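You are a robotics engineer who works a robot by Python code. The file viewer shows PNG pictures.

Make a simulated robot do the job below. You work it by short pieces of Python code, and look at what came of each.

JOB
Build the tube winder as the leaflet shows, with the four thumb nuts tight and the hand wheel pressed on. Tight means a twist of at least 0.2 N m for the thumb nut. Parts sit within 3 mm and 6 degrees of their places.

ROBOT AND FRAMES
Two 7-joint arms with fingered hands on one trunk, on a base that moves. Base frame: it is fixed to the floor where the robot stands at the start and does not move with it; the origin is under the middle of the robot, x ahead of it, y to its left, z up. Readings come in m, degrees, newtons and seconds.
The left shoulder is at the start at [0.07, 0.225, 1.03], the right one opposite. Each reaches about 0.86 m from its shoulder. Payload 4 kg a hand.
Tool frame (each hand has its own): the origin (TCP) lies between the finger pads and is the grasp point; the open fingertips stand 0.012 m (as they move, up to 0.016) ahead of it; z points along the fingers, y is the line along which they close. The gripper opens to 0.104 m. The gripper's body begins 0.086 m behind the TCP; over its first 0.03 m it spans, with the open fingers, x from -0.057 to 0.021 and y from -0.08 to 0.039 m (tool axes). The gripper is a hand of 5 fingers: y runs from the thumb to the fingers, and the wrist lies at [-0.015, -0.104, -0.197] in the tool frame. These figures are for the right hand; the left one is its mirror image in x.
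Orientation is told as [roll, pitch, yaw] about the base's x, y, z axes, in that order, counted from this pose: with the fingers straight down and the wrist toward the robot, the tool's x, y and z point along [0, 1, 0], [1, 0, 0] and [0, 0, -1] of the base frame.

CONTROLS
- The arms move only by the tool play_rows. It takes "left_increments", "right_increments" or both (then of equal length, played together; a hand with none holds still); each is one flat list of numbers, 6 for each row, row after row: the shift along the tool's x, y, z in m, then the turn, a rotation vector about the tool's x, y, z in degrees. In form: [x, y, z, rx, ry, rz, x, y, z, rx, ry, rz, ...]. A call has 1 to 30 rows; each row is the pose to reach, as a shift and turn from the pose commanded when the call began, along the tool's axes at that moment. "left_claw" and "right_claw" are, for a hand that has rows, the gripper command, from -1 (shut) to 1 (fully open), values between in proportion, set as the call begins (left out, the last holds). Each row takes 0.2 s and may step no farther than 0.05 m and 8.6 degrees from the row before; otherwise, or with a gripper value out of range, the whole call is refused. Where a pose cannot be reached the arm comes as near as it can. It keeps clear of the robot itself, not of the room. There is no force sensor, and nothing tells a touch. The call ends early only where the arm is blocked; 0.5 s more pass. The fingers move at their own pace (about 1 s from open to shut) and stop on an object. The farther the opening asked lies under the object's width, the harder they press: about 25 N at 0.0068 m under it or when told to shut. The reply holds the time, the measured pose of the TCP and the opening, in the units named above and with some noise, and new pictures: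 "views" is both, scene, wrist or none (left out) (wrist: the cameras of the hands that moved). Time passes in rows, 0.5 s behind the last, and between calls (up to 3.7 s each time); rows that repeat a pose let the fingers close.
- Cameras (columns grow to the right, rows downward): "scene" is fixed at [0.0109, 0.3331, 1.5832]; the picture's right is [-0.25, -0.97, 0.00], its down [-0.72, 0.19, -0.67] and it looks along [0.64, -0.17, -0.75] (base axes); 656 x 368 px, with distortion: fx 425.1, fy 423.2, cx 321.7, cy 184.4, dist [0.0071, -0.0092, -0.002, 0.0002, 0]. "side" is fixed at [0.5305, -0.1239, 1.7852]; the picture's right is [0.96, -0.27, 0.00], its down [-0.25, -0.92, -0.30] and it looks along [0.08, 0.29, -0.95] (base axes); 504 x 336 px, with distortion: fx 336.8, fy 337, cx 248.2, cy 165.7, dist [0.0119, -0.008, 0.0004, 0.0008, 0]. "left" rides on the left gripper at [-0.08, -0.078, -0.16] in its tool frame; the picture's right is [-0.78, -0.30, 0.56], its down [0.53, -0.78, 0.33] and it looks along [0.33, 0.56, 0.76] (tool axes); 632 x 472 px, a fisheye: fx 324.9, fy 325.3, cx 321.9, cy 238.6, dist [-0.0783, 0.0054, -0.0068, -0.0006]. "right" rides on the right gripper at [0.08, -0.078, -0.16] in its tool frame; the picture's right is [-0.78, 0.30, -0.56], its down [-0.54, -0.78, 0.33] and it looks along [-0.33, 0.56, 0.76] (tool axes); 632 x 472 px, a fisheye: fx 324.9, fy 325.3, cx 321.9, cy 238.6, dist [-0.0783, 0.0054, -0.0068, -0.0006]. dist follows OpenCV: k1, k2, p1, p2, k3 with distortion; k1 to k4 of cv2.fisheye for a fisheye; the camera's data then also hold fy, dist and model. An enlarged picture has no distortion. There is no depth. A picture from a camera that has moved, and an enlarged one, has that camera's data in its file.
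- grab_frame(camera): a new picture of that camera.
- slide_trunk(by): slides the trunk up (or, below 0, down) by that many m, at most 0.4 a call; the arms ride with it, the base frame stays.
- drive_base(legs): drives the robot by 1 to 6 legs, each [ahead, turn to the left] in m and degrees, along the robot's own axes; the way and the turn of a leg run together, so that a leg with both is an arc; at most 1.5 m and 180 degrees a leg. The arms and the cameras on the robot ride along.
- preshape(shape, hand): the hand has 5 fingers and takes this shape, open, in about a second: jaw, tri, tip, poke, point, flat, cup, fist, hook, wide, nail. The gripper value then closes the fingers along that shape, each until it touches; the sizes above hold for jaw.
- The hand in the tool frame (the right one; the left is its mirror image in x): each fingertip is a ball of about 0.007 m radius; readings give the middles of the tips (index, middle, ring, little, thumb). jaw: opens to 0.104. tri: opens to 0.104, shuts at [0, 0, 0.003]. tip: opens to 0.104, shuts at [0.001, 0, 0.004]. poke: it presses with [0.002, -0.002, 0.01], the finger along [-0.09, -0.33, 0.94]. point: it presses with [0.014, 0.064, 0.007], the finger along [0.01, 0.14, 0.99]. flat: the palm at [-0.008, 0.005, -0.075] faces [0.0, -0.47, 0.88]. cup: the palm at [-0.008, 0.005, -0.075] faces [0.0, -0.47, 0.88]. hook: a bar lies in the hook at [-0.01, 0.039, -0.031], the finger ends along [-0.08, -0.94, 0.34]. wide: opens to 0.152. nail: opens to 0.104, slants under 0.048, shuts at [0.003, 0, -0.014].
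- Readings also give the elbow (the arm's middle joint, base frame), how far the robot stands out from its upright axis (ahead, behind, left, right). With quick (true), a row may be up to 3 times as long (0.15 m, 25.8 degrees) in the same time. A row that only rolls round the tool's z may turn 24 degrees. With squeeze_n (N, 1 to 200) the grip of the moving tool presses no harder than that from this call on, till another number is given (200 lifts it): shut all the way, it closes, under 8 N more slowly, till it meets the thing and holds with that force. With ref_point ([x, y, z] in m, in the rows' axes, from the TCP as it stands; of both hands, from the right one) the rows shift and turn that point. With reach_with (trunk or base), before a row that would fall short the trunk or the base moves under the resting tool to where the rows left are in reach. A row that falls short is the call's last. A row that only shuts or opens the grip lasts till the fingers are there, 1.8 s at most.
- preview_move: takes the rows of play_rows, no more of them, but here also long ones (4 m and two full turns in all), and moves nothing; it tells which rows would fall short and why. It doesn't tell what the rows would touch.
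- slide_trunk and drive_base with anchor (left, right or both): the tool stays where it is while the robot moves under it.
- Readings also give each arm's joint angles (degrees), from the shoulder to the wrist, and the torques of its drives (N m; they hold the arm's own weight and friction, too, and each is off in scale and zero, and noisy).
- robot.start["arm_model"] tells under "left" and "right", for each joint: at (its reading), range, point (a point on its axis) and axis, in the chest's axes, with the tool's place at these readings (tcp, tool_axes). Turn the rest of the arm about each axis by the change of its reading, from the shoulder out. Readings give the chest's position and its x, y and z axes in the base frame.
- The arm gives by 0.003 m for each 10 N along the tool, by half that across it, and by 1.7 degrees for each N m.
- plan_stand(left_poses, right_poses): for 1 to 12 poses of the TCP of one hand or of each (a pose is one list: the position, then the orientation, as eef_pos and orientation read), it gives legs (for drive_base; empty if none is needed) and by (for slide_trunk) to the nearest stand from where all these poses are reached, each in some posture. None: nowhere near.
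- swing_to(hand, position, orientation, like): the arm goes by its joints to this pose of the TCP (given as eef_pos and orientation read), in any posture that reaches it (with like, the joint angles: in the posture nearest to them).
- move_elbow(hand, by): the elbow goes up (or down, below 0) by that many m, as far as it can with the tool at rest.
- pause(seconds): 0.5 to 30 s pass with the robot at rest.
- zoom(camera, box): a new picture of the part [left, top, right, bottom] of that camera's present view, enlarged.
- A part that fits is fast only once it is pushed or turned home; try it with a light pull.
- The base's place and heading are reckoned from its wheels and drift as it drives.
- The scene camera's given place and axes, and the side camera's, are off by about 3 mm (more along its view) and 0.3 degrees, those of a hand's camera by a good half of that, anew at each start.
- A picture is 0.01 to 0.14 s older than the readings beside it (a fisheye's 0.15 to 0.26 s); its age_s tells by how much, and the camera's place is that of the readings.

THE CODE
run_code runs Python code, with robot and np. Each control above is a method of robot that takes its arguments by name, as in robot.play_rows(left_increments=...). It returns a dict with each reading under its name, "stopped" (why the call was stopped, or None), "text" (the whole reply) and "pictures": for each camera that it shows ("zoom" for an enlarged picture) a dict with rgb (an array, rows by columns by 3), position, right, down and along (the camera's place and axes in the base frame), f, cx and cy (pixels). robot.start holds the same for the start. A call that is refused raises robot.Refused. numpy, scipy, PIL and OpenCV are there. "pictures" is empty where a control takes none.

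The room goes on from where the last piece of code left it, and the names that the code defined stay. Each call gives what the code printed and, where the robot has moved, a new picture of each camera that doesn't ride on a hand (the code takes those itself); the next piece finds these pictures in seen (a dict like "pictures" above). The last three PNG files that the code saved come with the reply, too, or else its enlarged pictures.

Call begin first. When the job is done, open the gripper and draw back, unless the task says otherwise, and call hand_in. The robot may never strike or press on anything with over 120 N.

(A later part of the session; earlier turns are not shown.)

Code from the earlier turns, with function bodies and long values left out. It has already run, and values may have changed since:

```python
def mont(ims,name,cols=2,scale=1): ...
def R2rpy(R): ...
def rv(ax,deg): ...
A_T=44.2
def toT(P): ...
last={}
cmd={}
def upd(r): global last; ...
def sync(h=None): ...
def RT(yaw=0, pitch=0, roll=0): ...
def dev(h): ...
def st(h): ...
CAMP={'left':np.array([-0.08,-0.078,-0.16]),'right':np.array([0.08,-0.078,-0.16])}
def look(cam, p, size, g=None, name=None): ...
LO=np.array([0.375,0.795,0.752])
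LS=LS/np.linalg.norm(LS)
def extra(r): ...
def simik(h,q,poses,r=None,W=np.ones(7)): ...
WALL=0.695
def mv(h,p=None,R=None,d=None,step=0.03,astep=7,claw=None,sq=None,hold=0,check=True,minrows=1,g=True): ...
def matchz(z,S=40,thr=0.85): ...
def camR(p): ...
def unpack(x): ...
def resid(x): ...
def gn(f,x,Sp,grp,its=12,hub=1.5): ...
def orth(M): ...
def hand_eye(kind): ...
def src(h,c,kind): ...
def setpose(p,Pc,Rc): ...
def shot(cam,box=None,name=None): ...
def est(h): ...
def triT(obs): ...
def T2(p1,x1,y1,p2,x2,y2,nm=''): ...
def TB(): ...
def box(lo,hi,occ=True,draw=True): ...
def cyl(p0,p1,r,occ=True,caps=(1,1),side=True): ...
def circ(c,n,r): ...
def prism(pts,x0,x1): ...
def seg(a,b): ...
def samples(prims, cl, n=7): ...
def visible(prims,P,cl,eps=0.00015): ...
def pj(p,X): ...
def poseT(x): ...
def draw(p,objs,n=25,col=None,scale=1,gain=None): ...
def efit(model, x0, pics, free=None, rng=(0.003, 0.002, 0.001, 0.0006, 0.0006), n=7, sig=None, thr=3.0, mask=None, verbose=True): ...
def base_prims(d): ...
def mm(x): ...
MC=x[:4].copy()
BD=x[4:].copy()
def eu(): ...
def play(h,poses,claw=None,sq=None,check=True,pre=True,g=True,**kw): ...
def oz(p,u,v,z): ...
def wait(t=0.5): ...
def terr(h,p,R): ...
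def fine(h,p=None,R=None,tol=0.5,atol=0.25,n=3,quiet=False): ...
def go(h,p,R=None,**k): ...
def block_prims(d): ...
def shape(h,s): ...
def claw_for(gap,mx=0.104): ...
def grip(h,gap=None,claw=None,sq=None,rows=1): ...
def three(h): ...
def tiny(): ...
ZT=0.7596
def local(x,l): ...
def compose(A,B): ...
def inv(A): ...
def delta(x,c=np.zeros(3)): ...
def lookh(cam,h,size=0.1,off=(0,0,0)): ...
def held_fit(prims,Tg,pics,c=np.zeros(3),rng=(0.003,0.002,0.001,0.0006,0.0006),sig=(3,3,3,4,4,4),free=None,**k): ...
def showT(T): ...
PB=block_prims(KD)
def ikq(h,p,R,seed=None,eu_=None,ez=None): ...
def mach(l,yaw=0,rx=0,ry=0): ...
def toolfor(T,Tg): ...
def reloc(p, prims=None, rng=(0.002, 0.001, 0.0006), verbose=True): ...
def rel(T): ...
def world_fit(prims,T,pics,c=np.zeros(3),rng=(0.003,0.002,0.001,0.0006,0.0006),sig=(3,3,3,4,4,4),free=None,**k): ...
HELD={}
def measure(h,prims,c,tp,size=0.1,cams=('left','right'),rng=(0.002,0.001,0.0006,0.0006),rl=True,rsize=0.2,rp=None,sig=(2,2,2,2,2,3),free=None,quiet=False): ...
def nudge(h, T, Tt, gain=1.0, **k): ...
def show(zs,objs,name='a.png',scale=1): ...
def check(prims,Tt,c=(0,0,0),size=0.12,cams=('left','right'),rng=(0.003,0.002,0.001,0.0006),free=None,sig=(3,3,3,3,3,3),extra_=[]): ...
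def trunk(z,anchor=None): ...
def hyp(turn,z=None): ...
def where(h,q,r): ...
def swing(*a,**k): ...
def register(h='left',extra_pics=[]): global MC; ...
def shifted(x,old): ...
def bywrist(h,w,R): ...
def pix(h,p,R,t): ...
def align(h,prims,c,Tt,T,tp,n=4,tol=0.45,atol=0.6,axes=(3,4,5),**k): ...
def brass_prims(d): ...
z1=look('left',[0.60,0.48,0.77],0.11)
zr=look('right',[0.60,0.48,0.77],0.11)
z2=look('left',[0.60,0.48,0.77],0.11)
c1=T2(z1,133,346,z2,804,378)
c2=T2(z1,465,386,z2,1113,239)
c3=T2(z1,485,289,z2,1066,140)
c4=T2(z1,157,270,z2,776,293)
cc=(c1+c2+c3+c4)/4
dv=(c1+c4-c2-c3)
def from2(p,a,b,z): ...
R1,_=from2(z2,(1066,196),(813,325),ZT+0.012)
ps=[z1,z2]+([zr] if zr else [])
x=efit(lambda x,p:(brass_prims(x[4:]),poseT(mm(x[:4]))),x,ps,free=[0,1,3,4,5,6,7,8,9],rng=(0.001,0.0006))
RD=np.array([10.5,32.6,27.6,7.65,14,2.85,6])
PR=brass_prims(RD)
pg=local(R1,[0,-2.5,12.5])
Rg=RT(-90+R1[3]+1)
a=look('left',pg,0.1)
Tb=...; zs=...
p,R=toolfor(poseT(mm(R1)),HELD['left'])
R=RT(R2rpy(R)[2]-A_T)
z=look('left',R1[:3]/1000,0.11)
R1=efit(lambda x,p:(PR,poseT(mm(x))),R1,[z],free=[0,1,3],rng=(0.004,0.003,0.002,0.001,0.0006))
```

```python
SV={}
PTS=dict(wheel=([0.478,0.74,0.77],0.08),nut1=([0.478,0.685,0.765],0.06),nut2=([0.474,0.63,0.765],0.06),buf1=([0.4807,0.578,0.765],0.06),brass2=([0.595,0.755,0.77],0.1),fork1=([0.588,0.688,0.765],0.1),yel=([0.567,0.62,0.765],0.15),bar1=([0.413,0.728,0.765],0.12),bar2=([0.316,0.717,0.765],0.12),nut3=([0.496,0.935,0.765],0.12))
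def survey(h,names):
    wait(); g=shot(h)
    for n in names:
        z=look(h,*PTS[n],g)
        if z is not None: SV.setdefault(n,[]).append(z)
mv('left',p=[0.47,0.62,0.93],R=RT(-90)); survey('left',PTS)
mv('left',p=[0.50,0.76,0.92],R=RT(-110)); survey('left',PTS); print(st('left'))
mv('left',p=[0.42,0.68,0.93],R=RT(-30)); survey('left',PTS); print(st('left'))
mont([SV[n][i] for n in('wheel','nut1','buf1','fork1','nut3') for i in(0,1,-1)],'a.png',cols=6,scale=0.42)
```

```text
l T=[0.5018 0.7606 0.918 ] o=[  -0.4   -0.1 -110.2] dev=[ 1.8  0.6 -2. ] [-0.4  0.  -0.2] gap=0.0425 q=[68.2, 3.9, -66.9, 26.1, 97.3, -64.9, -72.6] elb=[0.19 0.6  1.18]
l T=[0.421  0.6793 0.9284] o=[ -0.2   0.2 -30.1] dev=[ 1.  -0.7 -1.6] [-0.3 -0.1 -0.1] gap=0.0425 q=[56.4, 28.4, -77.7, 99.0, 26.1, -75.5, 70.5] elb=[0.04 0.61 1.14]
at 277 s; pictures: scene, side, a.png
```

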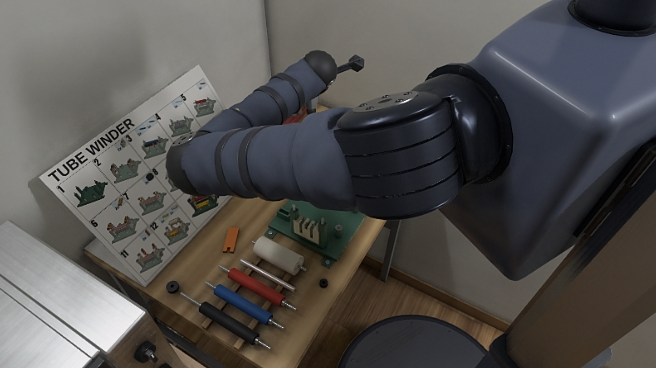

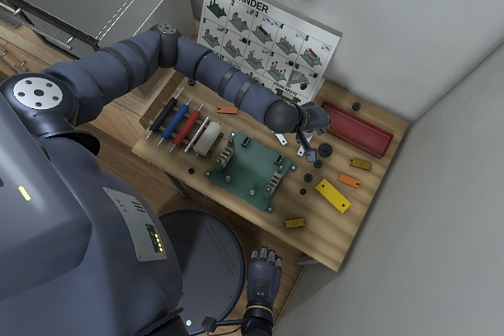

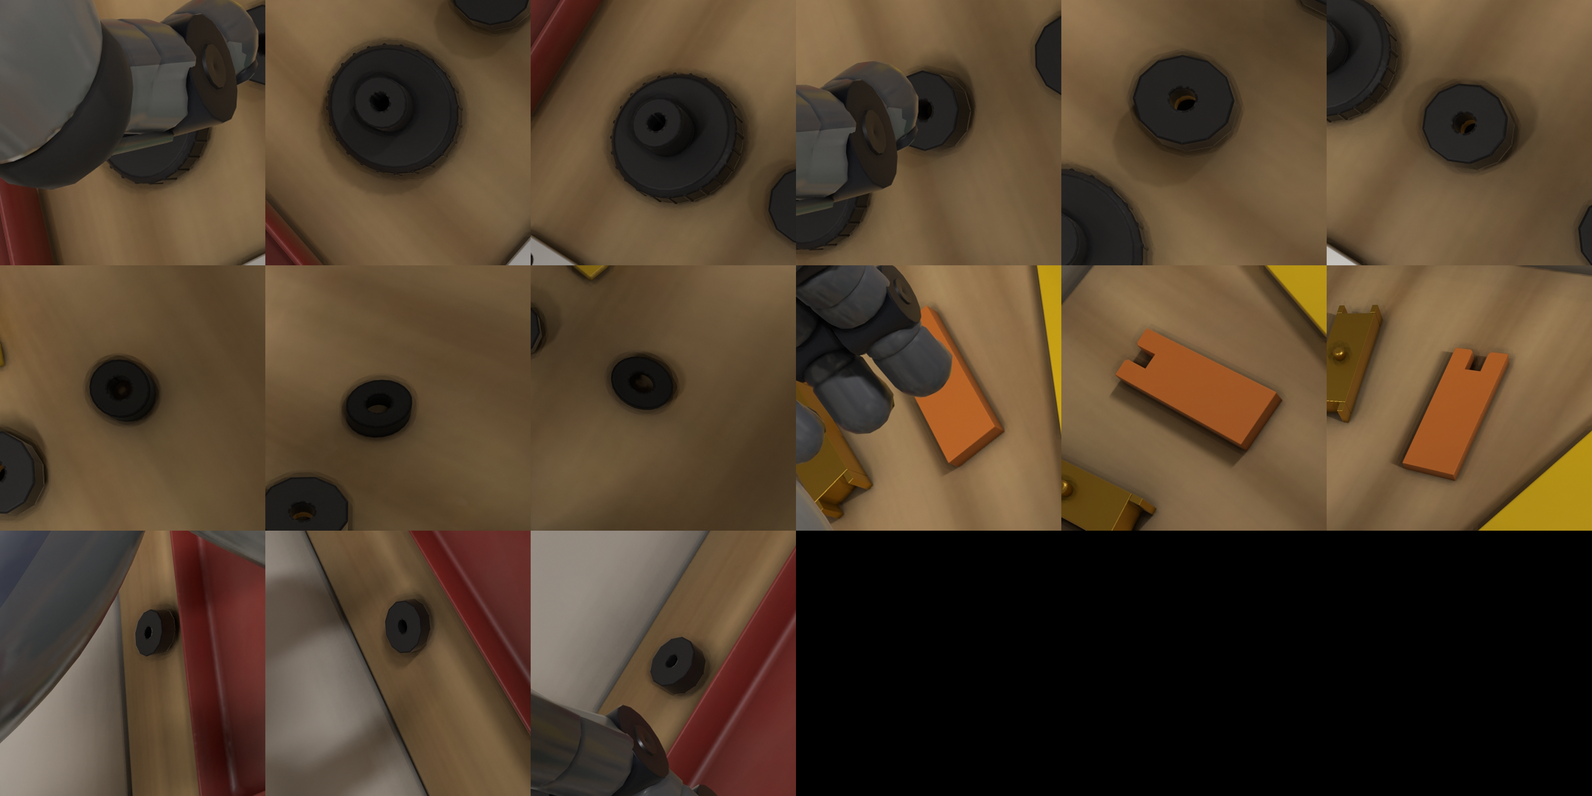

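```python
mv('right',p=[0.54,0.19,0.85],R=RT(-28,20),step=0.015,astep=4); print(st('right'))
mv('left',p=[0.24,0.60,0.97],R=RT(-50)); print(st('left'))
for t in(-31.5,-15): where('right',last['right_joint angles'],hyp(t)); where('left',last['left_joint angles'],hyp(t))
where('right',last['right_joint angles'],hyp(28.5)); where('left',last['left_joint angles'],hyp(28.5)); tiny()
```

```text
r T=[0.5388 0.19   0.8503] o=[  0.   20.3 -28.3] dev=[-1.2 -0.   0.3] [-0.3  0.1 -0.3] gap=0.0184 q=[-47.8, 12.9, 10.2, 141.5, 15.1, -77.6, 3.7] elb=[ 0.4  -0.12  1.07]
l T=[0.2413 0.5996 0.9693] o=[  0.1   0.4 -49.9] dev=[ 1.3 -0.4 -0.7] [-0.2  0.4  0.1] gap=0.0425 q=[50.6, 66.4, -78.0, 136.1, 31.5, -61.5, 57.3] elb=[-0.15  0.57  1.21]
[-47.9, 12.8, 10.1, 141.2, 15.0, -77.1, 3.5] tcp [0.51 0.01 0.85] wrist [ 0.49 -0.01  1.07] elbow [ 0.23 -0.18  1.07] cam [0.45 0.07 1.03] sh [ 0.39 -0.    1.3 ]
[50.6, 66.4, -78.0, 136.1, 31.5, -61.5, 57.3] tcp [0.47 0.52 0.97] wrist [0.36 0.52 1.17] elbow [0.12 0.7  1.21] cam [0.4  0.43 1.13] sh [0.16 0.39 1.3 ]
[-47.9, 12.8, 10.1, 141.2, 15.0, -77.1, 3.5] tcp [0.54 0.1  0.85] wrist [0.53 0.07 1.07] elbow [ 0.32 -0.16  1.07] cam [0.47 0.15 1.03] sh [0.42 0.05 1.3 ]
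[50.6, 66.4, -78.0, 136.1, 31.5, -61.5, 57.3] tcp [0.35 0.58 0.97] wrist [0.25 0.55 1.17] elbow [-0.04  0.65  1.21] cam [0.32 0.47 1.13] sh [0.1  0.36 1.3 ]
[-47.9, 12.8, 10.1, 141.2, 15.0, -77.1, 3.5] tcp [0.48 0.34 0.85] wrist [0.5  0.31 1.07] elbow [0.51 0.   1.07] cam [0.4  0.32 1.03] sh [0.44 0.23 1.3 ]
[50.6, 66.4, -78.0, 136.1, 31.5, -61.5, 57.3] tcp [0.03 0.56 0.97] wrist [-0.03  0.47  1.17] elbow [-0.31  0.35  1.21] cam [0.07 0.46 1.13] sh [-0.01  0.23  1.3 ]
at 284 s; pictures: scene, side, a.png
```

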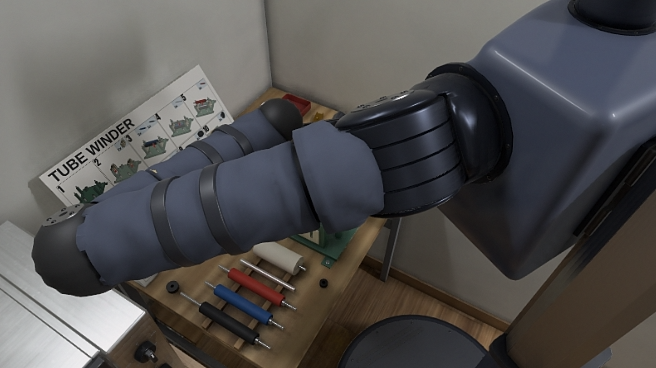

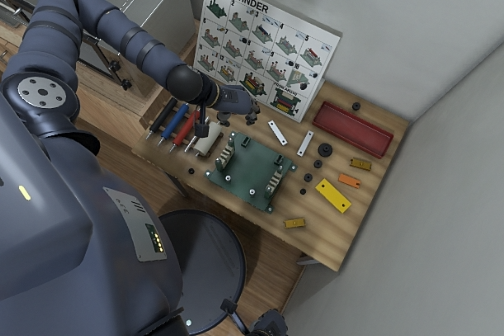

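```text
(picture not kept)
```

```python
mv('left',p=[0.32,0.53,0.97],R=RT(-55)); print(st('left'))
where('left',last['left_joint angles'],hyp(-31.5)); where('left',last['left_joint angles'],hyp(28.5))
upd(robot.drive_base(legs=[[0,-31.5],[-0.15,0],[0,60],[0.075,0]])); print(last['robot x, y, heading'],last['stopped'],extra(last)); sync(); print(st('left')); print(st('right')); print(toT(last['chest position']))
```

```text
l T=[0.3177 0.5312 0.9719] o=[  0.1   0.4 -55.3] dev=[-2.3  1.2  1.9] [-0.1  0.4 -0.3] gap=0.0425 q=[51.2, 47.3, -80.9, 137.1, 25.8, -76.5, 61.9] elb=[-0.07  0.6   1.15]
[51.2, 47.3, -80.9, 137.1, 25.8, -76.5, 61.9] tcp [0.5  0.42 0.97] wrist [0.39 0.43 1.17] elbow [0.21 0.68 1.15] cam [0.43 0.34 1.13] sh [0.16 0.39 1.3 ]
[51.2, 47.3, -80.9, 137.1, 25.8, -76.5, 61.9] tcp [0.13 0.54 0.97] wrist [0.07 0.45 1.17] elbow [-0.24  0.41  1.15] cam [0.16 0.43 1.13] sh [-0.01  0.23  1.3 ]
[0.1747, 0.0481, 42.8] None []
l T=[0.0093 0.54   0.9708] o=[ -0.1   0.3 -28.2] dev=[0. 0. 0.] [0. 0. 0.] gap=0.0425 q=[52.1, 47.6, -81.8, 137.1, 25.9, -76.0, 62.5] elb=[-0.36  0.43  1.16]
r T=[0.3628 0.3349 0.8505] o=[ 0.  20.  -0.9] dev=[0. 0. 0.] [0. 0. 0.] gap=0.0184 q=[-48.2, 12.8, 10.2, 141.3, 15.1, -76.8, 3.5] elb=[ 0.39 -0.    1.07]
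[0.087  0.1579 1.2997]
at 293 s; pictures: scene, side
```

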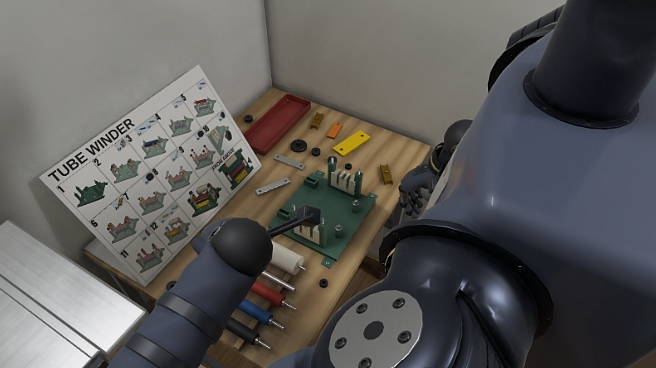

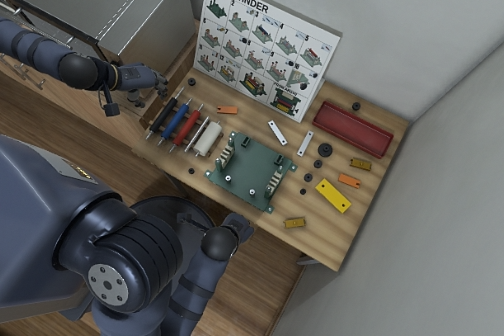

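```python
mv('right',p=[0.365,0.42,0.87],R=RT(0,8),step=0.02); mv('right',p=[0.36,0.56,0.95],R=RT(30),step=0.02); print(st('right'))
mv('left',p=[0.06,0.55,0.97],R=RT(-45))
wait(); g=shot('left'); ex=[z for z in(look('left',toT(mach([a,0,60])[0]),0.16,g) for a in(-70,70)) if z is not None]
old=register('right',ex); R1=shifted(R1,old); MC_B=old.copy()
ro1=look('left',[0.02,0.585,0.78],0.26)
grip('left',0.02)
mv('left',p=[-0.05,0.50,0.93],R=RT(-25,5)); print(st('left'))
mv('left',p=[-0.16,0.38,0.86],R=RT(-20,10)); print(st('left'))
mv('right',p=[0.14,0.60,0.93],R=RT(70)); wait(); print(st('right')); ro2=look('right',[0.02,0.585,0.78],0.26)
ro3=look('left',[0.02,0.585,0.78],0.26)
mont([r for r in(ro1,ro2,ro3) if r],'a.png',cols=3,scale=0.85)
```

```text
r T=[0.3615 0.5578 0.9481] o=[ 0.1  0.3 29.8] dev=[ 1.5 -2.2 -1.9] [-0.3 -0.1 -0.2] gap=0.0184 q=[-7.6, 32.2, 5.9, 127.8, 46.0, -81.2, -12.9] elb=[0.49 0.2  1.02]
fit [310.62 545.07 760.    -0.07] n 1200 inl 0.37
shift [ 2.8102  0.1896  0.     -0.1286]
gap 0.0194 [[-0.0058, 0.0146, 0.0025], [0.011, 0.0157, 0.0035], [0.0268, 0.0186, -0.0004], [0.0434, 0.0197, -0.0127], [-0.0008, -0.0128, 0.0017]]
l T=[-0.0527  0.5009  0.9325] o=[ -0.1   4.7 -25. ] dev=[-2.7  0.9  2.5] [ 0.2 -0.2  0. ] gap=0.0204 q=[44.7, 59.2, -83.7, 140.1, 21.7, -70.1, 63.1] elb=[-0.4   0.37  1.17]
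l T=[-0.1586  0.3798  0.8602] o=[  0.2  10.1 -20. ] dev=[ 1.4 -0.2  0.2] [-0.   0.2 -0. ] gap=0.0204 q=[23.1, 80.8, -92.1, 141.4, -5.9, -52.6, 76.5] elb=[-0.46  0.27  1.23]
r T=[0.14   0.5992 0.9296] o=[ 0.2  0.2 69.9] dev=[-0.  -0.8 -0.4] [-0.3 -0.1 -0.1] gap=0.0181 q=[19.4, 16.8, -29.5, 109.3, 46.5, -84.9, -30.3] elb=[0.4  0.34 1.01]
at 307 s; pictures: scene, side, a.png
```

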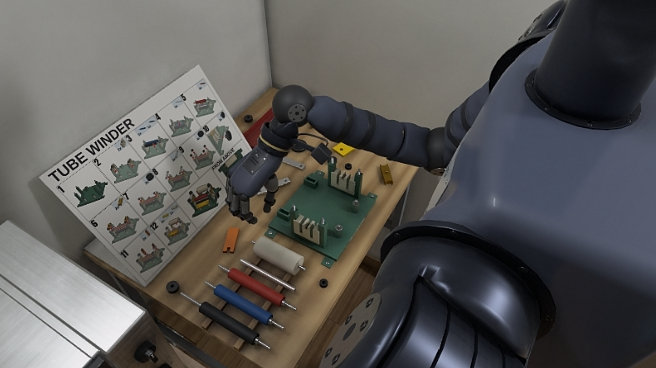

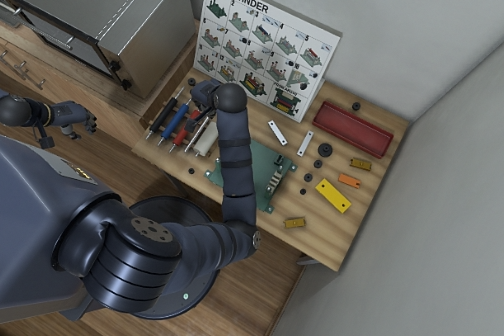

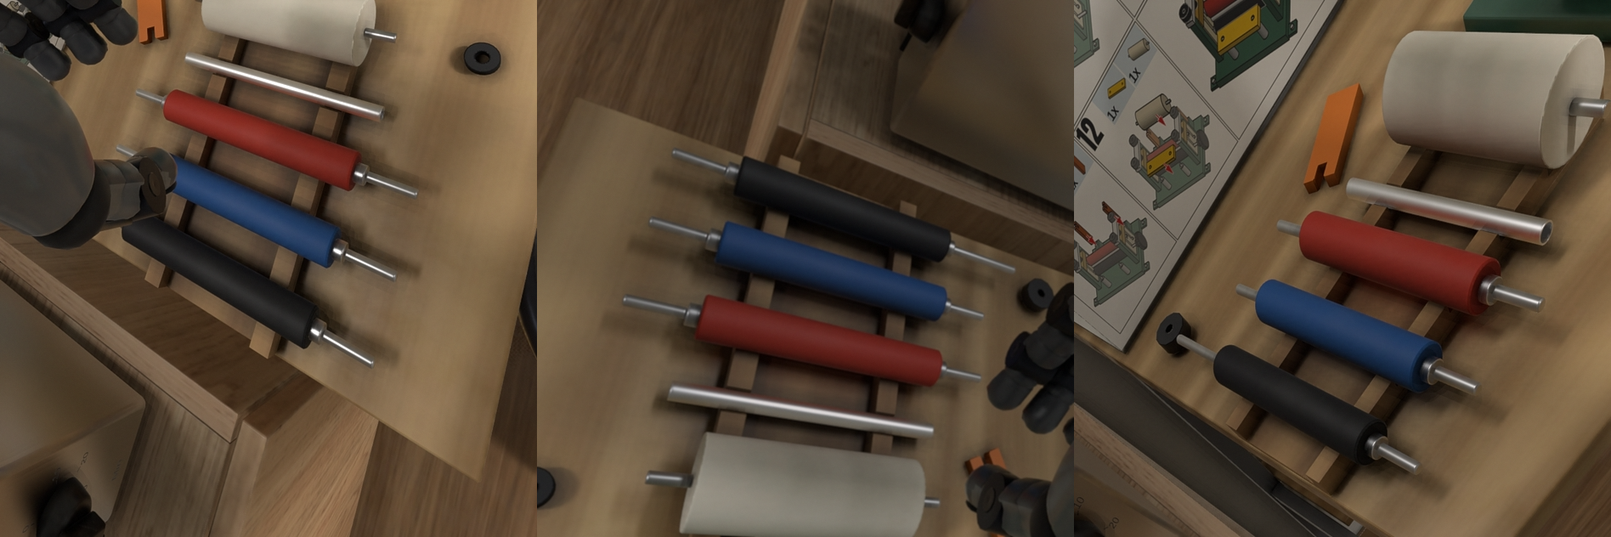

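```python
ros=[ro1,ro2,ro3]
def T3(lst,sc=0.85,pics=None):
    pics=pics or ros; ob=[]
    for x,y in lst:
        k=int(x/sc//632); ob.append((pics[k],x/sc-632*k,y/sc))
    return triT(ob)
E={}
for n,a,b in [('black',[(372,362),(673,152),(1414,467)],[(1014,269),(1178,338)]),('blue',[(394,276),(651,221),(1473,387)],[(118,148),(983,316),(1238,288)]),('red',[(416,193),(624,299),(1540,303)],[(137,93),(980,379),(1279,224)]),('tube',[(381,113),(671,393),(1546,233)],[(187,59),(933,431),(1350,187)])]:
    A,B=T3(a),T3(b); E[n]=(A[0],B[0]); print(n,A,B,np.linalg.norm(A[0]-B[0]))
print('cab',T3([(236,412),(803,124)]),T3([(243,416),(795,133)]),'oven foot',T3([(145,400),(893,130)]),'nut4',T3([(1038,292),(1170,330)]),'white',T3([(397,37),(647,477)]))
def roller_prims(d):
    r,hl,rc,lc,rs,l0,l1=np.array(d)/1000   # axis along local x
    return [cyl([-hl,0,0],[hl,0,0],r),cyl([-lc,0,0],[-hl,0,0],rc,caps=(1,0)),cyl([lc,0,0],[hl,0,0],rc,caps=(1,0)),cyl([-l0,0,0],[-lc,0,0],rs,caps=(1,0)),cyl([l1,0,0],[lc,0,0],rs,caps=(1,0))]
RP={}; RDm={}
for n in('black','blue','red'):
    A,B=E[n]; d=(B-A)/np.linalg.norm(B-A); L=np.linalg.norm(B-A)*1000; l0=np.linalg.norm(E['blue'][1]-E['blue'][0])*500
    c=A*1000+d*l0
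    x=efit(lambda x,p:(roller_prims(x[4:]),poseT(mm(x[:4]))),np.r_[c,np.degrees(np.arctan2(d[1],d[0])),11,65,5,72,3,l0,L-l0],ros,rng=(0.003,0.002,0.001,0.0007))
    RP[n]=x[:4]; RDm[n]=x[4:]
mont([draw(p,[(roller_prims(RDm[n]),poseT(mm(RP[n]))) for n in RP]) for p in ros[:2]],'a.png')
```

```text
black (array([-0.0276,  0.4727,  0.7847]), [1.0, 1.2, 0.6]) (array([-0.0281,  0.6932,  0.7851]), [0.1, 0.1]) 0.22050092970325547
blue (array([0.0173, 0.473 , 0.7847]), [0.8, 1.0, 0.5]) (array([0.0172, 0.669 , 0.7842]), [0.4, 0.3, 0.5]) 0.19600066326418394
red (array([0.0626, 0.4723, 0.7842]), [1.3, 0.8, 0.6]) (array([0.0622, 0.6693, 0.7837]), [0.9, 0.4, 0.5]) 0.19700104060638868
tube (array([0.1012, 0.5014, 0.7737]), [1.1, 0.5, 0.7]) (array([0.0997, 0.6414, 0.776 ]), [0.7, 0.2, 0.8]) 0.14002692598211247
cab (array([-0.0956,  0.535 ,  0.7686]), [1.4, 1.4]) (array([-0.1028,  0.5344,  0.7494]), [2.6, 2.6]) oven foot (array([-0.1287,  0.5965,  0.7619]), [0.1, 0.1]) nut4 (array([-0.0227,  0.7229,  0.7743]), [0.2, 0.2]) white (array([0.1446, 0.5005, 0.7971]), [0.2, 0.2])
fit [-27.5  569.59 783.29  89.95  11.85  65.04   6.    71.44   2.98  96.16 123.14] n 313 inl 0.58
fit [ 17.48 569.84 783.12  89.95  11.87  64.63   6.    71.57   2.97  96.38  97.88] n 317 inl 0.56
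fit [ 62.36 569.57 783.32  89.95  11.93  65.55   5.98  71.42   2.97  96.76  97.77] n 328 inl 0.57
at 307 s; pictures: a.png
```

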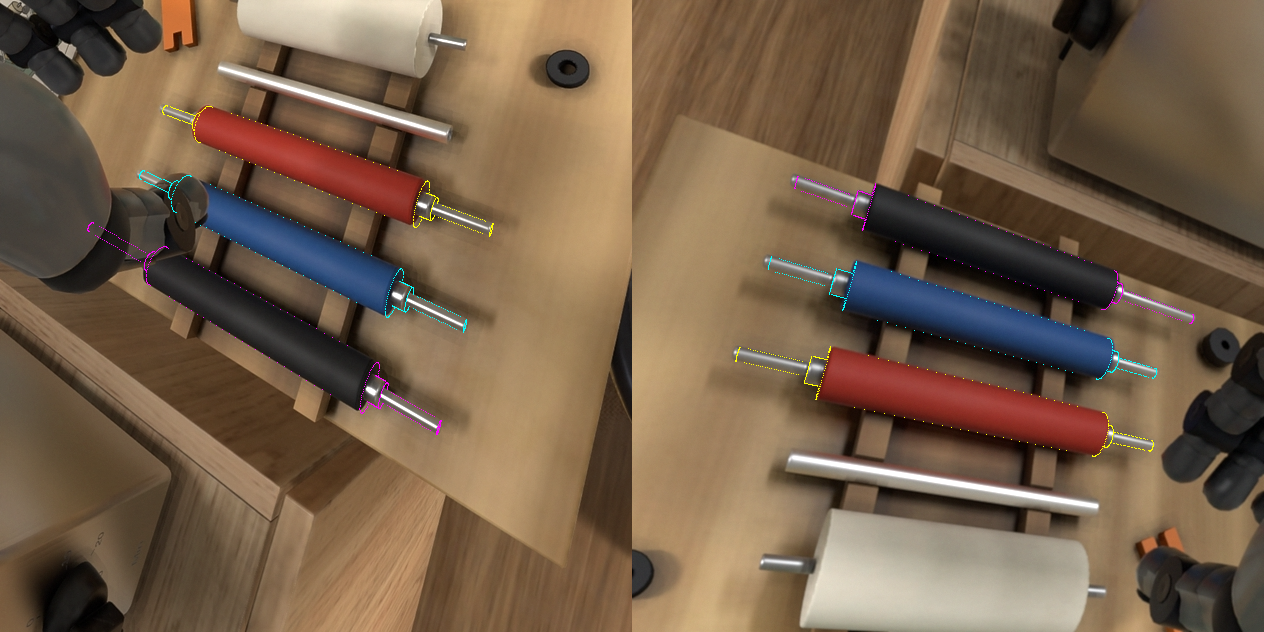

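```python
import inspect
def guard(h,poses,verbose=False):
    o=simik(h,last[h+'_joint angles'],poses); msgs=[]
    for (q,e,w,err),(P,R) in zip(o,poses):
        c=toT(P+R@CAMP[h]); kn=toT(P+R@np.array([0,0.05,-0.03]))
        pts=[('elbow',e,0.075),('wrist',w,0.055),('cam',c,0.035),('fore',(e+w)/2,0.06),('knuckle',kn,0.02)]
        for nm,p,rad in pts:
            if p[0]+rad>WALL-0.015: msgs.append((nm,'wall',np.round(p,3)))
            def boxd(lo,hi): return np.linalg.norm(np.maximum(0,np.maximum(np.array(lo)-p,p-np.array(hi))))
            if boxd([-0.8,0.555,0.7],[-0.128,0.95,1.015])<rad+(0.04 if nm in('elbow','fore') else 0.01): msgs.append((nm,'oven',np.round(p,3)))
            if nm!='knuckle':
                if p[1]+rad>0.97: msgs.append((nm,'backwall',np.round(p,3)))
                if boxd([-0.8,0.50,0.0],[-0.085,1.0,0.78])<rad+0.005: msgs.append((nm,'cabinet',np.round(p,3)))
                if boxd([-0.06,0.42,0.7],[0.69,1.0,0.765])<rad+0.005: msgs.append((nm,'table',np.round(p,3)))
                if boxd([0.21,0.495,0.7],[0.41,0.60,0.88])<rad: msgs.append((nm,'machine',np.round(p,3)))
            dl=-(p-LO)@np.array([0,-LS[2],LS[1]])*-1
            if p[0]<0.38+rad and p[2]<1.03+rad and dl<rad+0.005: msgs.append((nm,'leaflet',np.round(p,3)))
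    return msgs
print((np.array([0.2,0.6,0.8])-LO)@np.array([0,-LS[2],LS[1]]))
RL=np.array([12,65,6,72,3,97.3,97.3]); RLK=RL.copy(); RLK[6]=123
PRO={'black':roller_prims(RLK),'blue':roller_prims(RL),'red':roller_prims(RL)}
shape('right','tri'); grip('right',0.033)
def fit_on_table(h,prims,x,size,free=[0,1,3],c=(0,0,0),rng=(0.003,0.002,0.001,0.0006),more=[]):
    wait(); z=look(h,local(x,c),size); x=efit(lambda x,p:(prims,poseT(mm(x))),x,[z]+more,free=free,rng=rng); return x,z
x=RP['black'].copy(); x[2]=783.6
mv('right',p=local(x,[0,0,85]),R=RT(90)); fine('right',n=1)
x,z=fit_on_table('right',PRO['black'],x,0.2,c=(-20,0,0)); RP['black']=x
pg=local(x,[2,0,2]); Rg=RT(x[3])
go('right',pg+[0,0,0.025],Rg,step=0.015); print(st('right'))
zl=look('left',pg,0.12); zr=look('right',pg,0.12)
mont([draw(z,[(PRO['black'],poseT(mm(x)))]),zr,zl],'a.png',cols=3,scale=0.8)
```

```text
0.1945249508895744
tri 0.0973 [[0.0089, 0.0581, 0.0029], [-0.0092, 0.0575, 0.0036], [-0.0251, -0.0083, -0.0507], [-0.0367, -0.0084, -0.0569], [-0.0003, -0.0581, 0.0023]] []
gap 0.0324 [[0.0079, 0.023, 0.0042], [-0.009, 0.0228, 0.0042], [-0.025, -0.0075, -0.0551], [-0.0358, -0.0089, -0.0617], [0.0002, -0.024, 0.0029]]
fine r [-0.0275  0.5696  0.8686] [-0.1  0.5 -1. ] [-0.46  0.11  0.03]
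fit [-27.14 570.41 783.6   89.69] n 75 inl 0.53
fine r [-0.0271  0.5724  0.8106] [ 0.3 -1.2 -0.5] [-0.55  0.06 -0.07]
r T=[-0.026   0.5707  0.8101] o=[ 0.5  0.  89.6] dev=[ 1.1 -1.7 -0.5] [-0.5  0.  -0.1] gap=0.0318 q=[28.1, 2.4, -55.4, 77.4, 49.2, -64.1, -43.6] elb=[0.32 0.39 1.01]
at 319 s; pictures: scene, side, a.png
```

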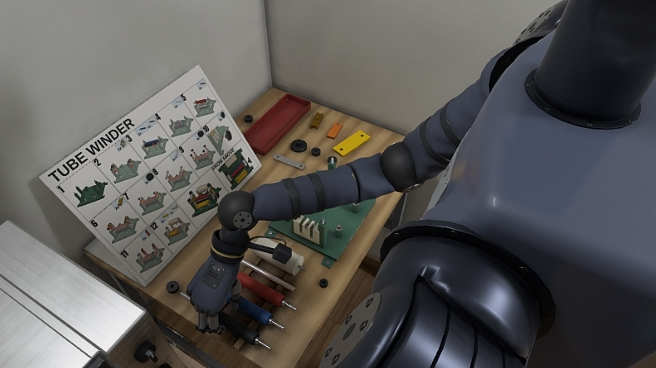

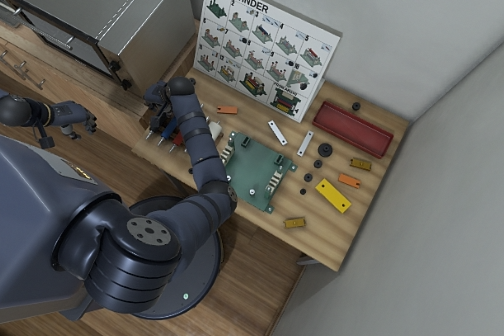

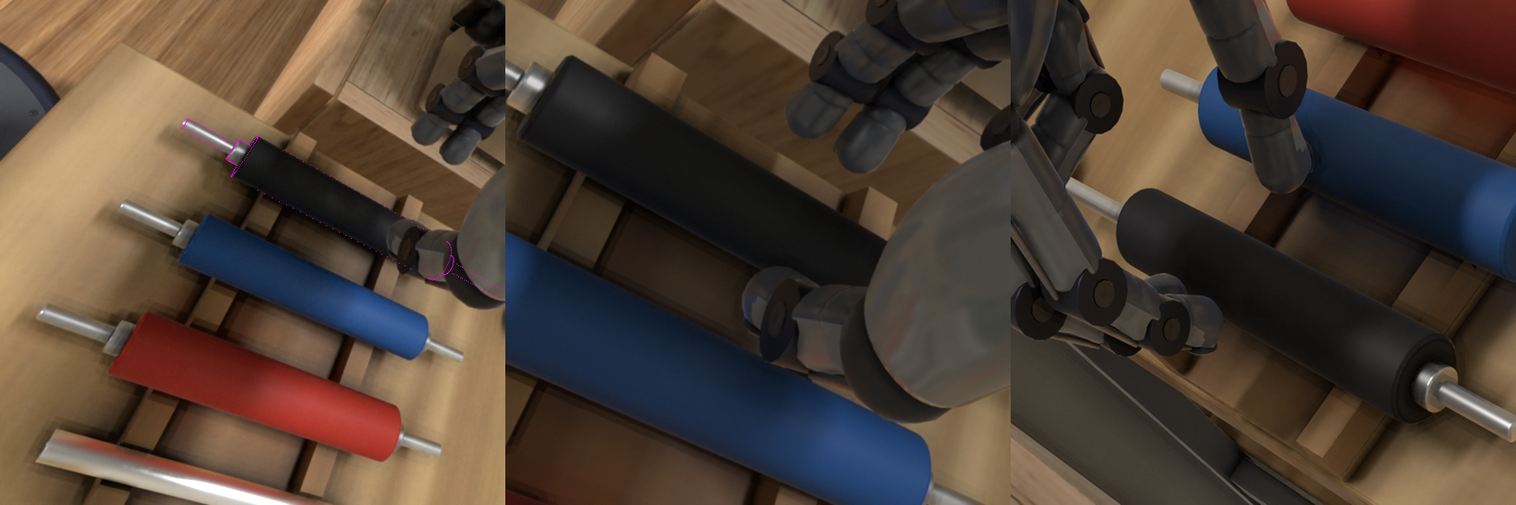

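```python
mv('right',p=pg+[-0.0015,0,0],step=0.006); wait(); print(st('right')); a=look('right',pg,0.12)
mv('right',p=pg); grip('right',0.016,sq=25,rows=3)
mv('right',d=[0,0,0.03],step=0.006); wait()
HELD['right']=compose(inv(a['tool']),poseT(mm(x)))
P,R=compose(cmd['right'],HELD['right'])
Tb,zs=measure('right',PRO['black'],[0,0,0],toT(P)+[0,-0.03,0],size=0.17,rl=False,rng=(0.004,0.003,0.002,0.001,0.0006),sig=(3,3,3,.01,4,4)); print(showT(Tb),last['right_fingertips'],last['right_finger_gap'])
show(zs,[(PRO['black'],Tb)],scale=0.8)
```

```text
r T=[-0.0281  0.5722  0.785 ] o=[ 0.6  0.  89.6] dev=[ 0.5 -0.2 -0.6] [-0.6  0.  -0.1] gap=0.0312 q=[27.4, 1.3, -55.8, 72.4, 49.6, -60.7, -46.8] elb=[0.31 0.38 1.01]
gap 0.0183 [[0.0095, 0.0168, 0.0039], [-0.0086, 0.0168, 0.0036], [-0.0247, -0.0065, -0.0626], [-0.0369, -0.0071, -0.0692], [0.0012, -0.0165, 0.0033]]
fit [-0.01  0.67  1.4   0.    1.18 -0.3 ] n 140 inl 0.49
(array([-26.2, 570.3, 814. ]), array([ 0.04,  1.18, 89.38])) [[0.0073, 0.0163, 0.004], [-0.009, 0.0158, 0.0039], [-0.0266, -0.0053, -0.0652], [-0.0367, -0.0053, -0.0711], [-0.0002, -0.0187, 0.0024]] 0.0197
at 326 s; pictures: scene, side, a.png
```

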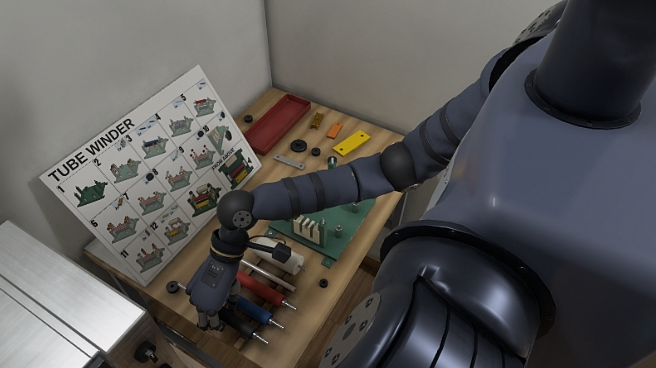

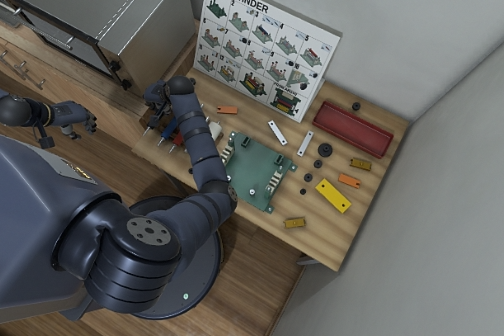

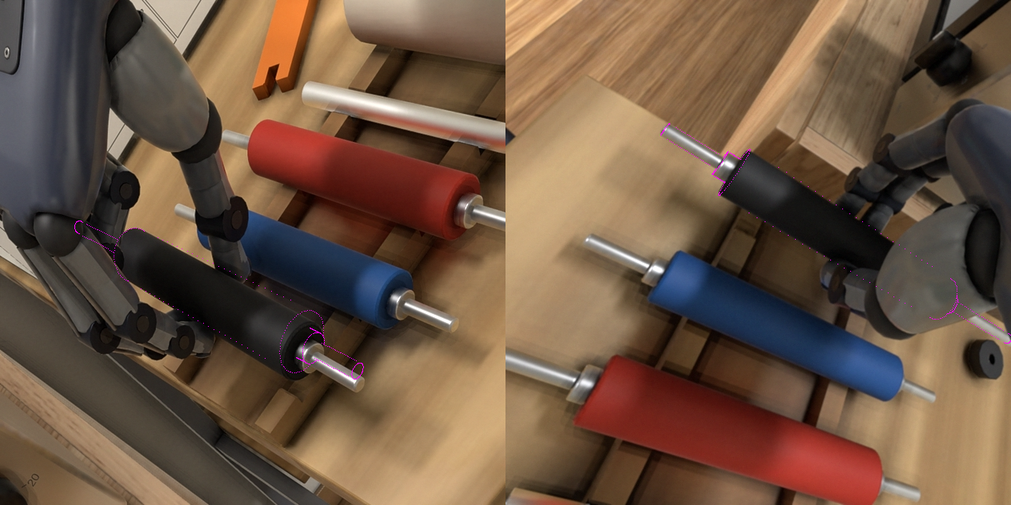

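```python
print(triT([(zs[0],356/0.8,383/0.8),(zs[1],666/0.8-632,130/0.8)]), toT(Tb[0]+Tb[1]@np.array([-0.0973,0,0])))
Tb,zs=measure('right',PRO['black'],[0,0,0],toT(Tb[0])+[0,-0.03,0],size=0.2,rl=False,rng=(0.008,0.005,0.003,0.002,0.001,0.0006),sig=(3,3,3,.01,6,6)); print(showT(Tb),last['right_fingertips'],last['right_finger_gap'])
show(zs,[(PRO['black'],Tb)],scale=0.8)
```

```text
(array([-0.0297,  0.4732,  0.8115]), [0.4, 0.4]) [-0.0272  0.473   0.816 ]
fit [-0.47  0.8  -2.61  0.   -1.56 -1.09] n 203 inl 0.47
(array([-26.9, 569.8, 811.4]), array([ 0.03, -0.39, 88.29])) [[0.0073, 0.0163, 0.004], [-0.009, 0.0158, 0.0039], [-0.0266, -0.0053, -0.0652], [-0.0367, -0.0053, -0.0711], [-0.0002, -0.0187, 0.0024]] 0.0197
at 326 s; pictures: scene, side, a.png
```

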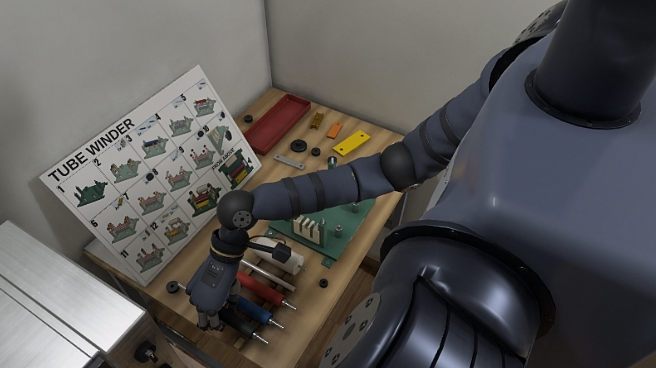

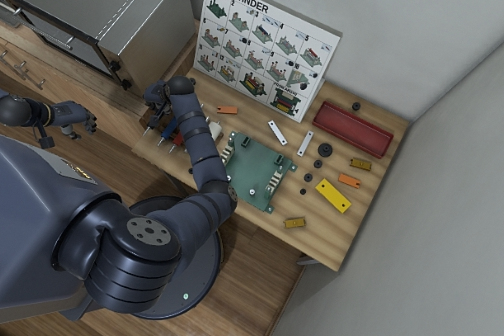

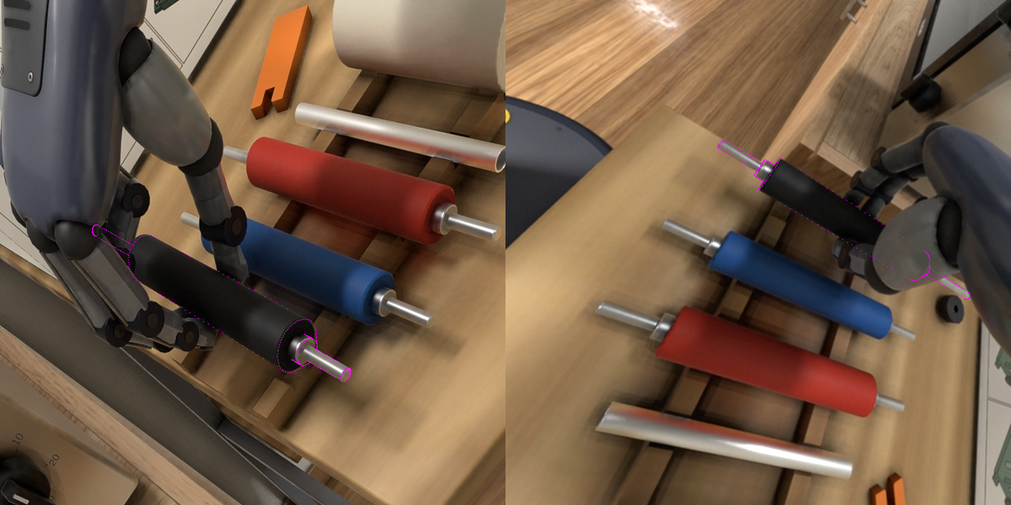

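```python
def mvp(prims,T):
    # prims moved into the machine frame (boxes only for axis-aligned T)
    out=[]; t=np.array(T)/1000
    for p in prims:
        if p[0] in('box','seg'): out.append((p[0],p[1]+t,p[2]+t)+p[3:])
        else: out.append((p[0],p[1]+t,p[2]+t)+p[3:])
    return out
PM0=base_prims(BD); PM=PM0+mvp(PB,[-84,0,26])+mvp(PB,[84,0,26])
def flat_toolfor(Tt,h,pitch=0):
    # roller target: keep the tool's pitch fixed, roll of the roller is free
    Tg=HELD[h]; best=None
    for a in np.arange(-90,90,0.25):
        T=(Tt[0],Tt[1]@rv([1,0,0],a)); P,R=compose(T,inv(Tg)); e=abs(R2rpy(R)[1]-pitch)
        if best is None or e<best[0]: best=(e,T)
    return best[1]
mv('right',d=[0,0,0.115],step=0.02)
Tt=flat_toolfor(mach([0,-13.5,130]),'right'); p,R=toolfor(Tt,HELD['right']); print(p,R2rpy(R))
mv('right',p=[p[0],p[1],0.93],R=R,step=0.02,astep=5); print(st('right'))
LPARK=([-0.16,0.38,0.86],RT(-20,10)); LOBS=([0.09,0.50,0.90],RT(-45,-15))
print(pix('left',*LOBS,toT(mach([-60,0,70])[0])))
mv('left',p=[-0.05,0.48,0.92],R=RT(-30,0)); mv('left',p=LOBS[0],R=LOBS[1]); print(st('left'))
wait(); g=shot('left'); ex=[z for z in(look('left',toT(mach([a,0,60])[0]),0.16,g) for a in(-70,70)) if z is not None]
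old=register('right',ex); R1=shifted(R1,old)
```

```text
[0.3121 0.532  0.8923] [ 0.9531 -0.0122 45.4314]
r T=[0.3141 0.5331 0.9304] o=[1.3 0.5 1.1] dev=[2.  1.1 0.4] [-0.5  0.3 -0.1] gap=0.0194 q=[-10.2, 35.9, -15.1, 137.1, 13.7, -80.4, 33.8] elb=[0.5  0.19 1.03]
(array([409., 170.]), array([0.06, 0.36, 1.03]))
l T=[0.0908 0.4998 0.8983] o=[ -0.1 -14.9 -45.1] dev=[ 0.8 -0.2 -1.7] [-0.1  0.  -0.1] gap=0.0204 q=[36.6, 41.5, -90.3, 129.0, -6.6, -54.7, 60.1] elb=[-0.33  0.39  1.09]
fit [311.39 543.94 760.    -0.05] n 1834 inl 0.53
shift [ 0.7701 -1.1371  0.      0.0145]
at 338 s; pictures: scene, side, a.png
```

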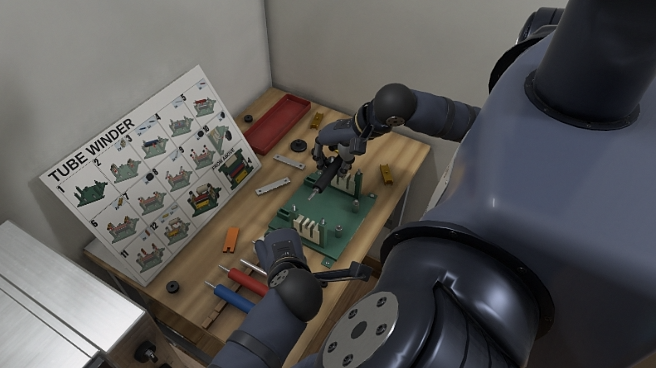

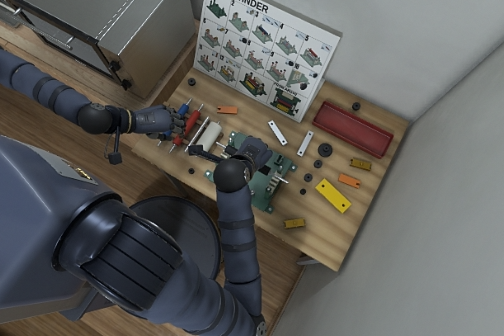

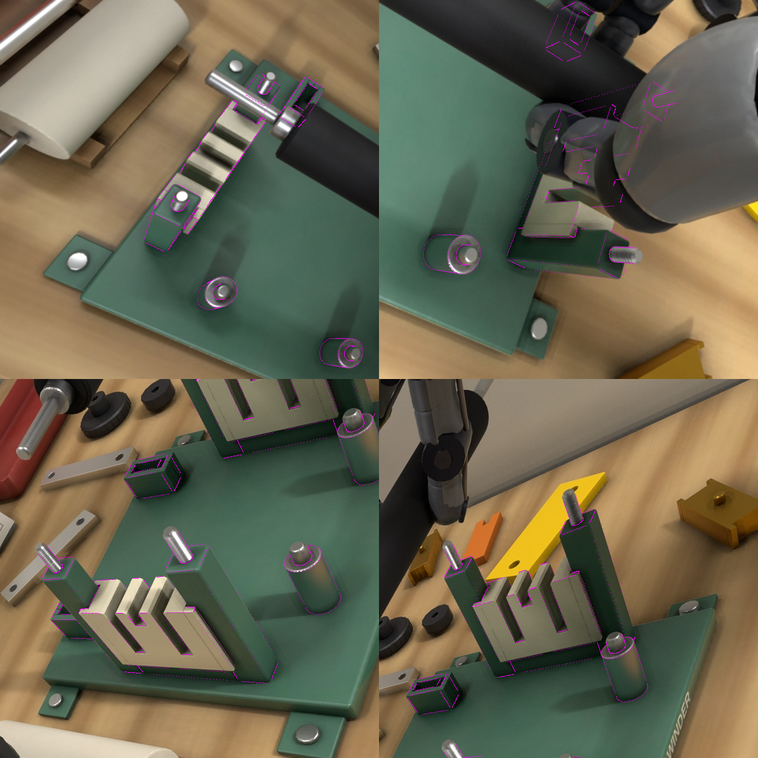

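```python
def measure(h,prims,c,tp,size=0.1,cams=('left','right'),rng=(0.002,0.001,0.0006,0.0006),rl=True,rsize=0.2,rp=None,sig=(2,2,2,2,2,3),free=None,quiet=False,occ=True):
    wait(); zs=[]; tool=None; tps=np.atleast_2d(tp)
    for cam in cams:
        g=shot(cam); zz=[z for z in (look(cam,t,size,g) for t in tps) if z is not None]
        if rl:
            w=look(cam,(tps.mean(0)*[1,1,0]+[0,0,0.81]) if rp is None else rp,rsize,g)
            if w is not None:
                reloc(w,verbose=False)
                for z in zz:
                    z['position']=w['position']; z['right'],z['down'],z['along']=camR(w).T
                    if 'tool' in w: z['tool']=w['tool']
        if cam==h and zz: tool=zz[0]['tool']
        zs+=zz
    if tool is None: tool=est(h)
    T=world_fit(prims,compose(tool,HELD[h]),zs,c=np.array(c)/1000,rng=rng,sig=sig,free=free,verbose=not quiet)
    HELD[h]=compose(inv(tool),T)
    return T,zs
def mt(l): return toT(mach(l)[0])
def ends(T,a=84):
    Ti=compose(inv(poseT(mm(MC))),T); return np.round([(Ti[0]+Ti[1]@np.array([s*a/1000,0,0]))*1000 for s in(-1,1)],1).tolist()
def roller_align(h,prims,l,T=None,n=4,pitch=0,tol=0.6,a=84,size=0.11):
    tp=[mt([-a+20,l[1],l[2]]),mt([a-20,l[1],l[2]])]
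    for i in range(n):
        Tt=flat_toolfor(mach(l),h,pitch)
        if T is None:
            p,R=toolfor(Tt,HELD[h]); mv(h,p=p,R=R,step=0.01)
        else: nudge(h,T,Tt,step=0.004)
        T,zs=measure(h,prims,[0,0,0],tp,size=size,rng=(0.004,0.002,0.001,0.0006) if i==0 else (0.002,0.001,0.0006),sig=(3,3,3,.01,3,3),quiet=True,rsize=0.22); e=np.array(ends(T,a)); print(e.tolist())
        if np.abs(e[:,1]-l[1]).max()<tol and abs(e[:,0].mean()-l[0])<tol+0.1 and abs(e[0,2]-e[1,2])<2: break
    return T,zs
Tb,zs=roller_align('right',PRO['black'],[0,-13.5,90],n=1)
Tb,zs=roller_align('right',PRO['black'],[0,-13.5,82],Tb)
show(zs,[(PRO['black'],Tb),(PM,mach([0,0,0]))],scale=0.8)
```

```text
[[-85.4, -15.7, 92.6], [82.6, -15.5, 91.3]]
[[-82.4, -9.4, 77.9], [85.6, -11.0, 81.2]]
[[-84.1, -14.6, 81.4], [83.9, -14.7, 83.2]]
[[-83.2, -12.4, 79.3], [84.8, -11.8, 79.2]]
[[-82.8, -14.6, 81.9], [85.2, -12.2, 83.3]]
at 346 s; pictures: scene, side, a.png
```

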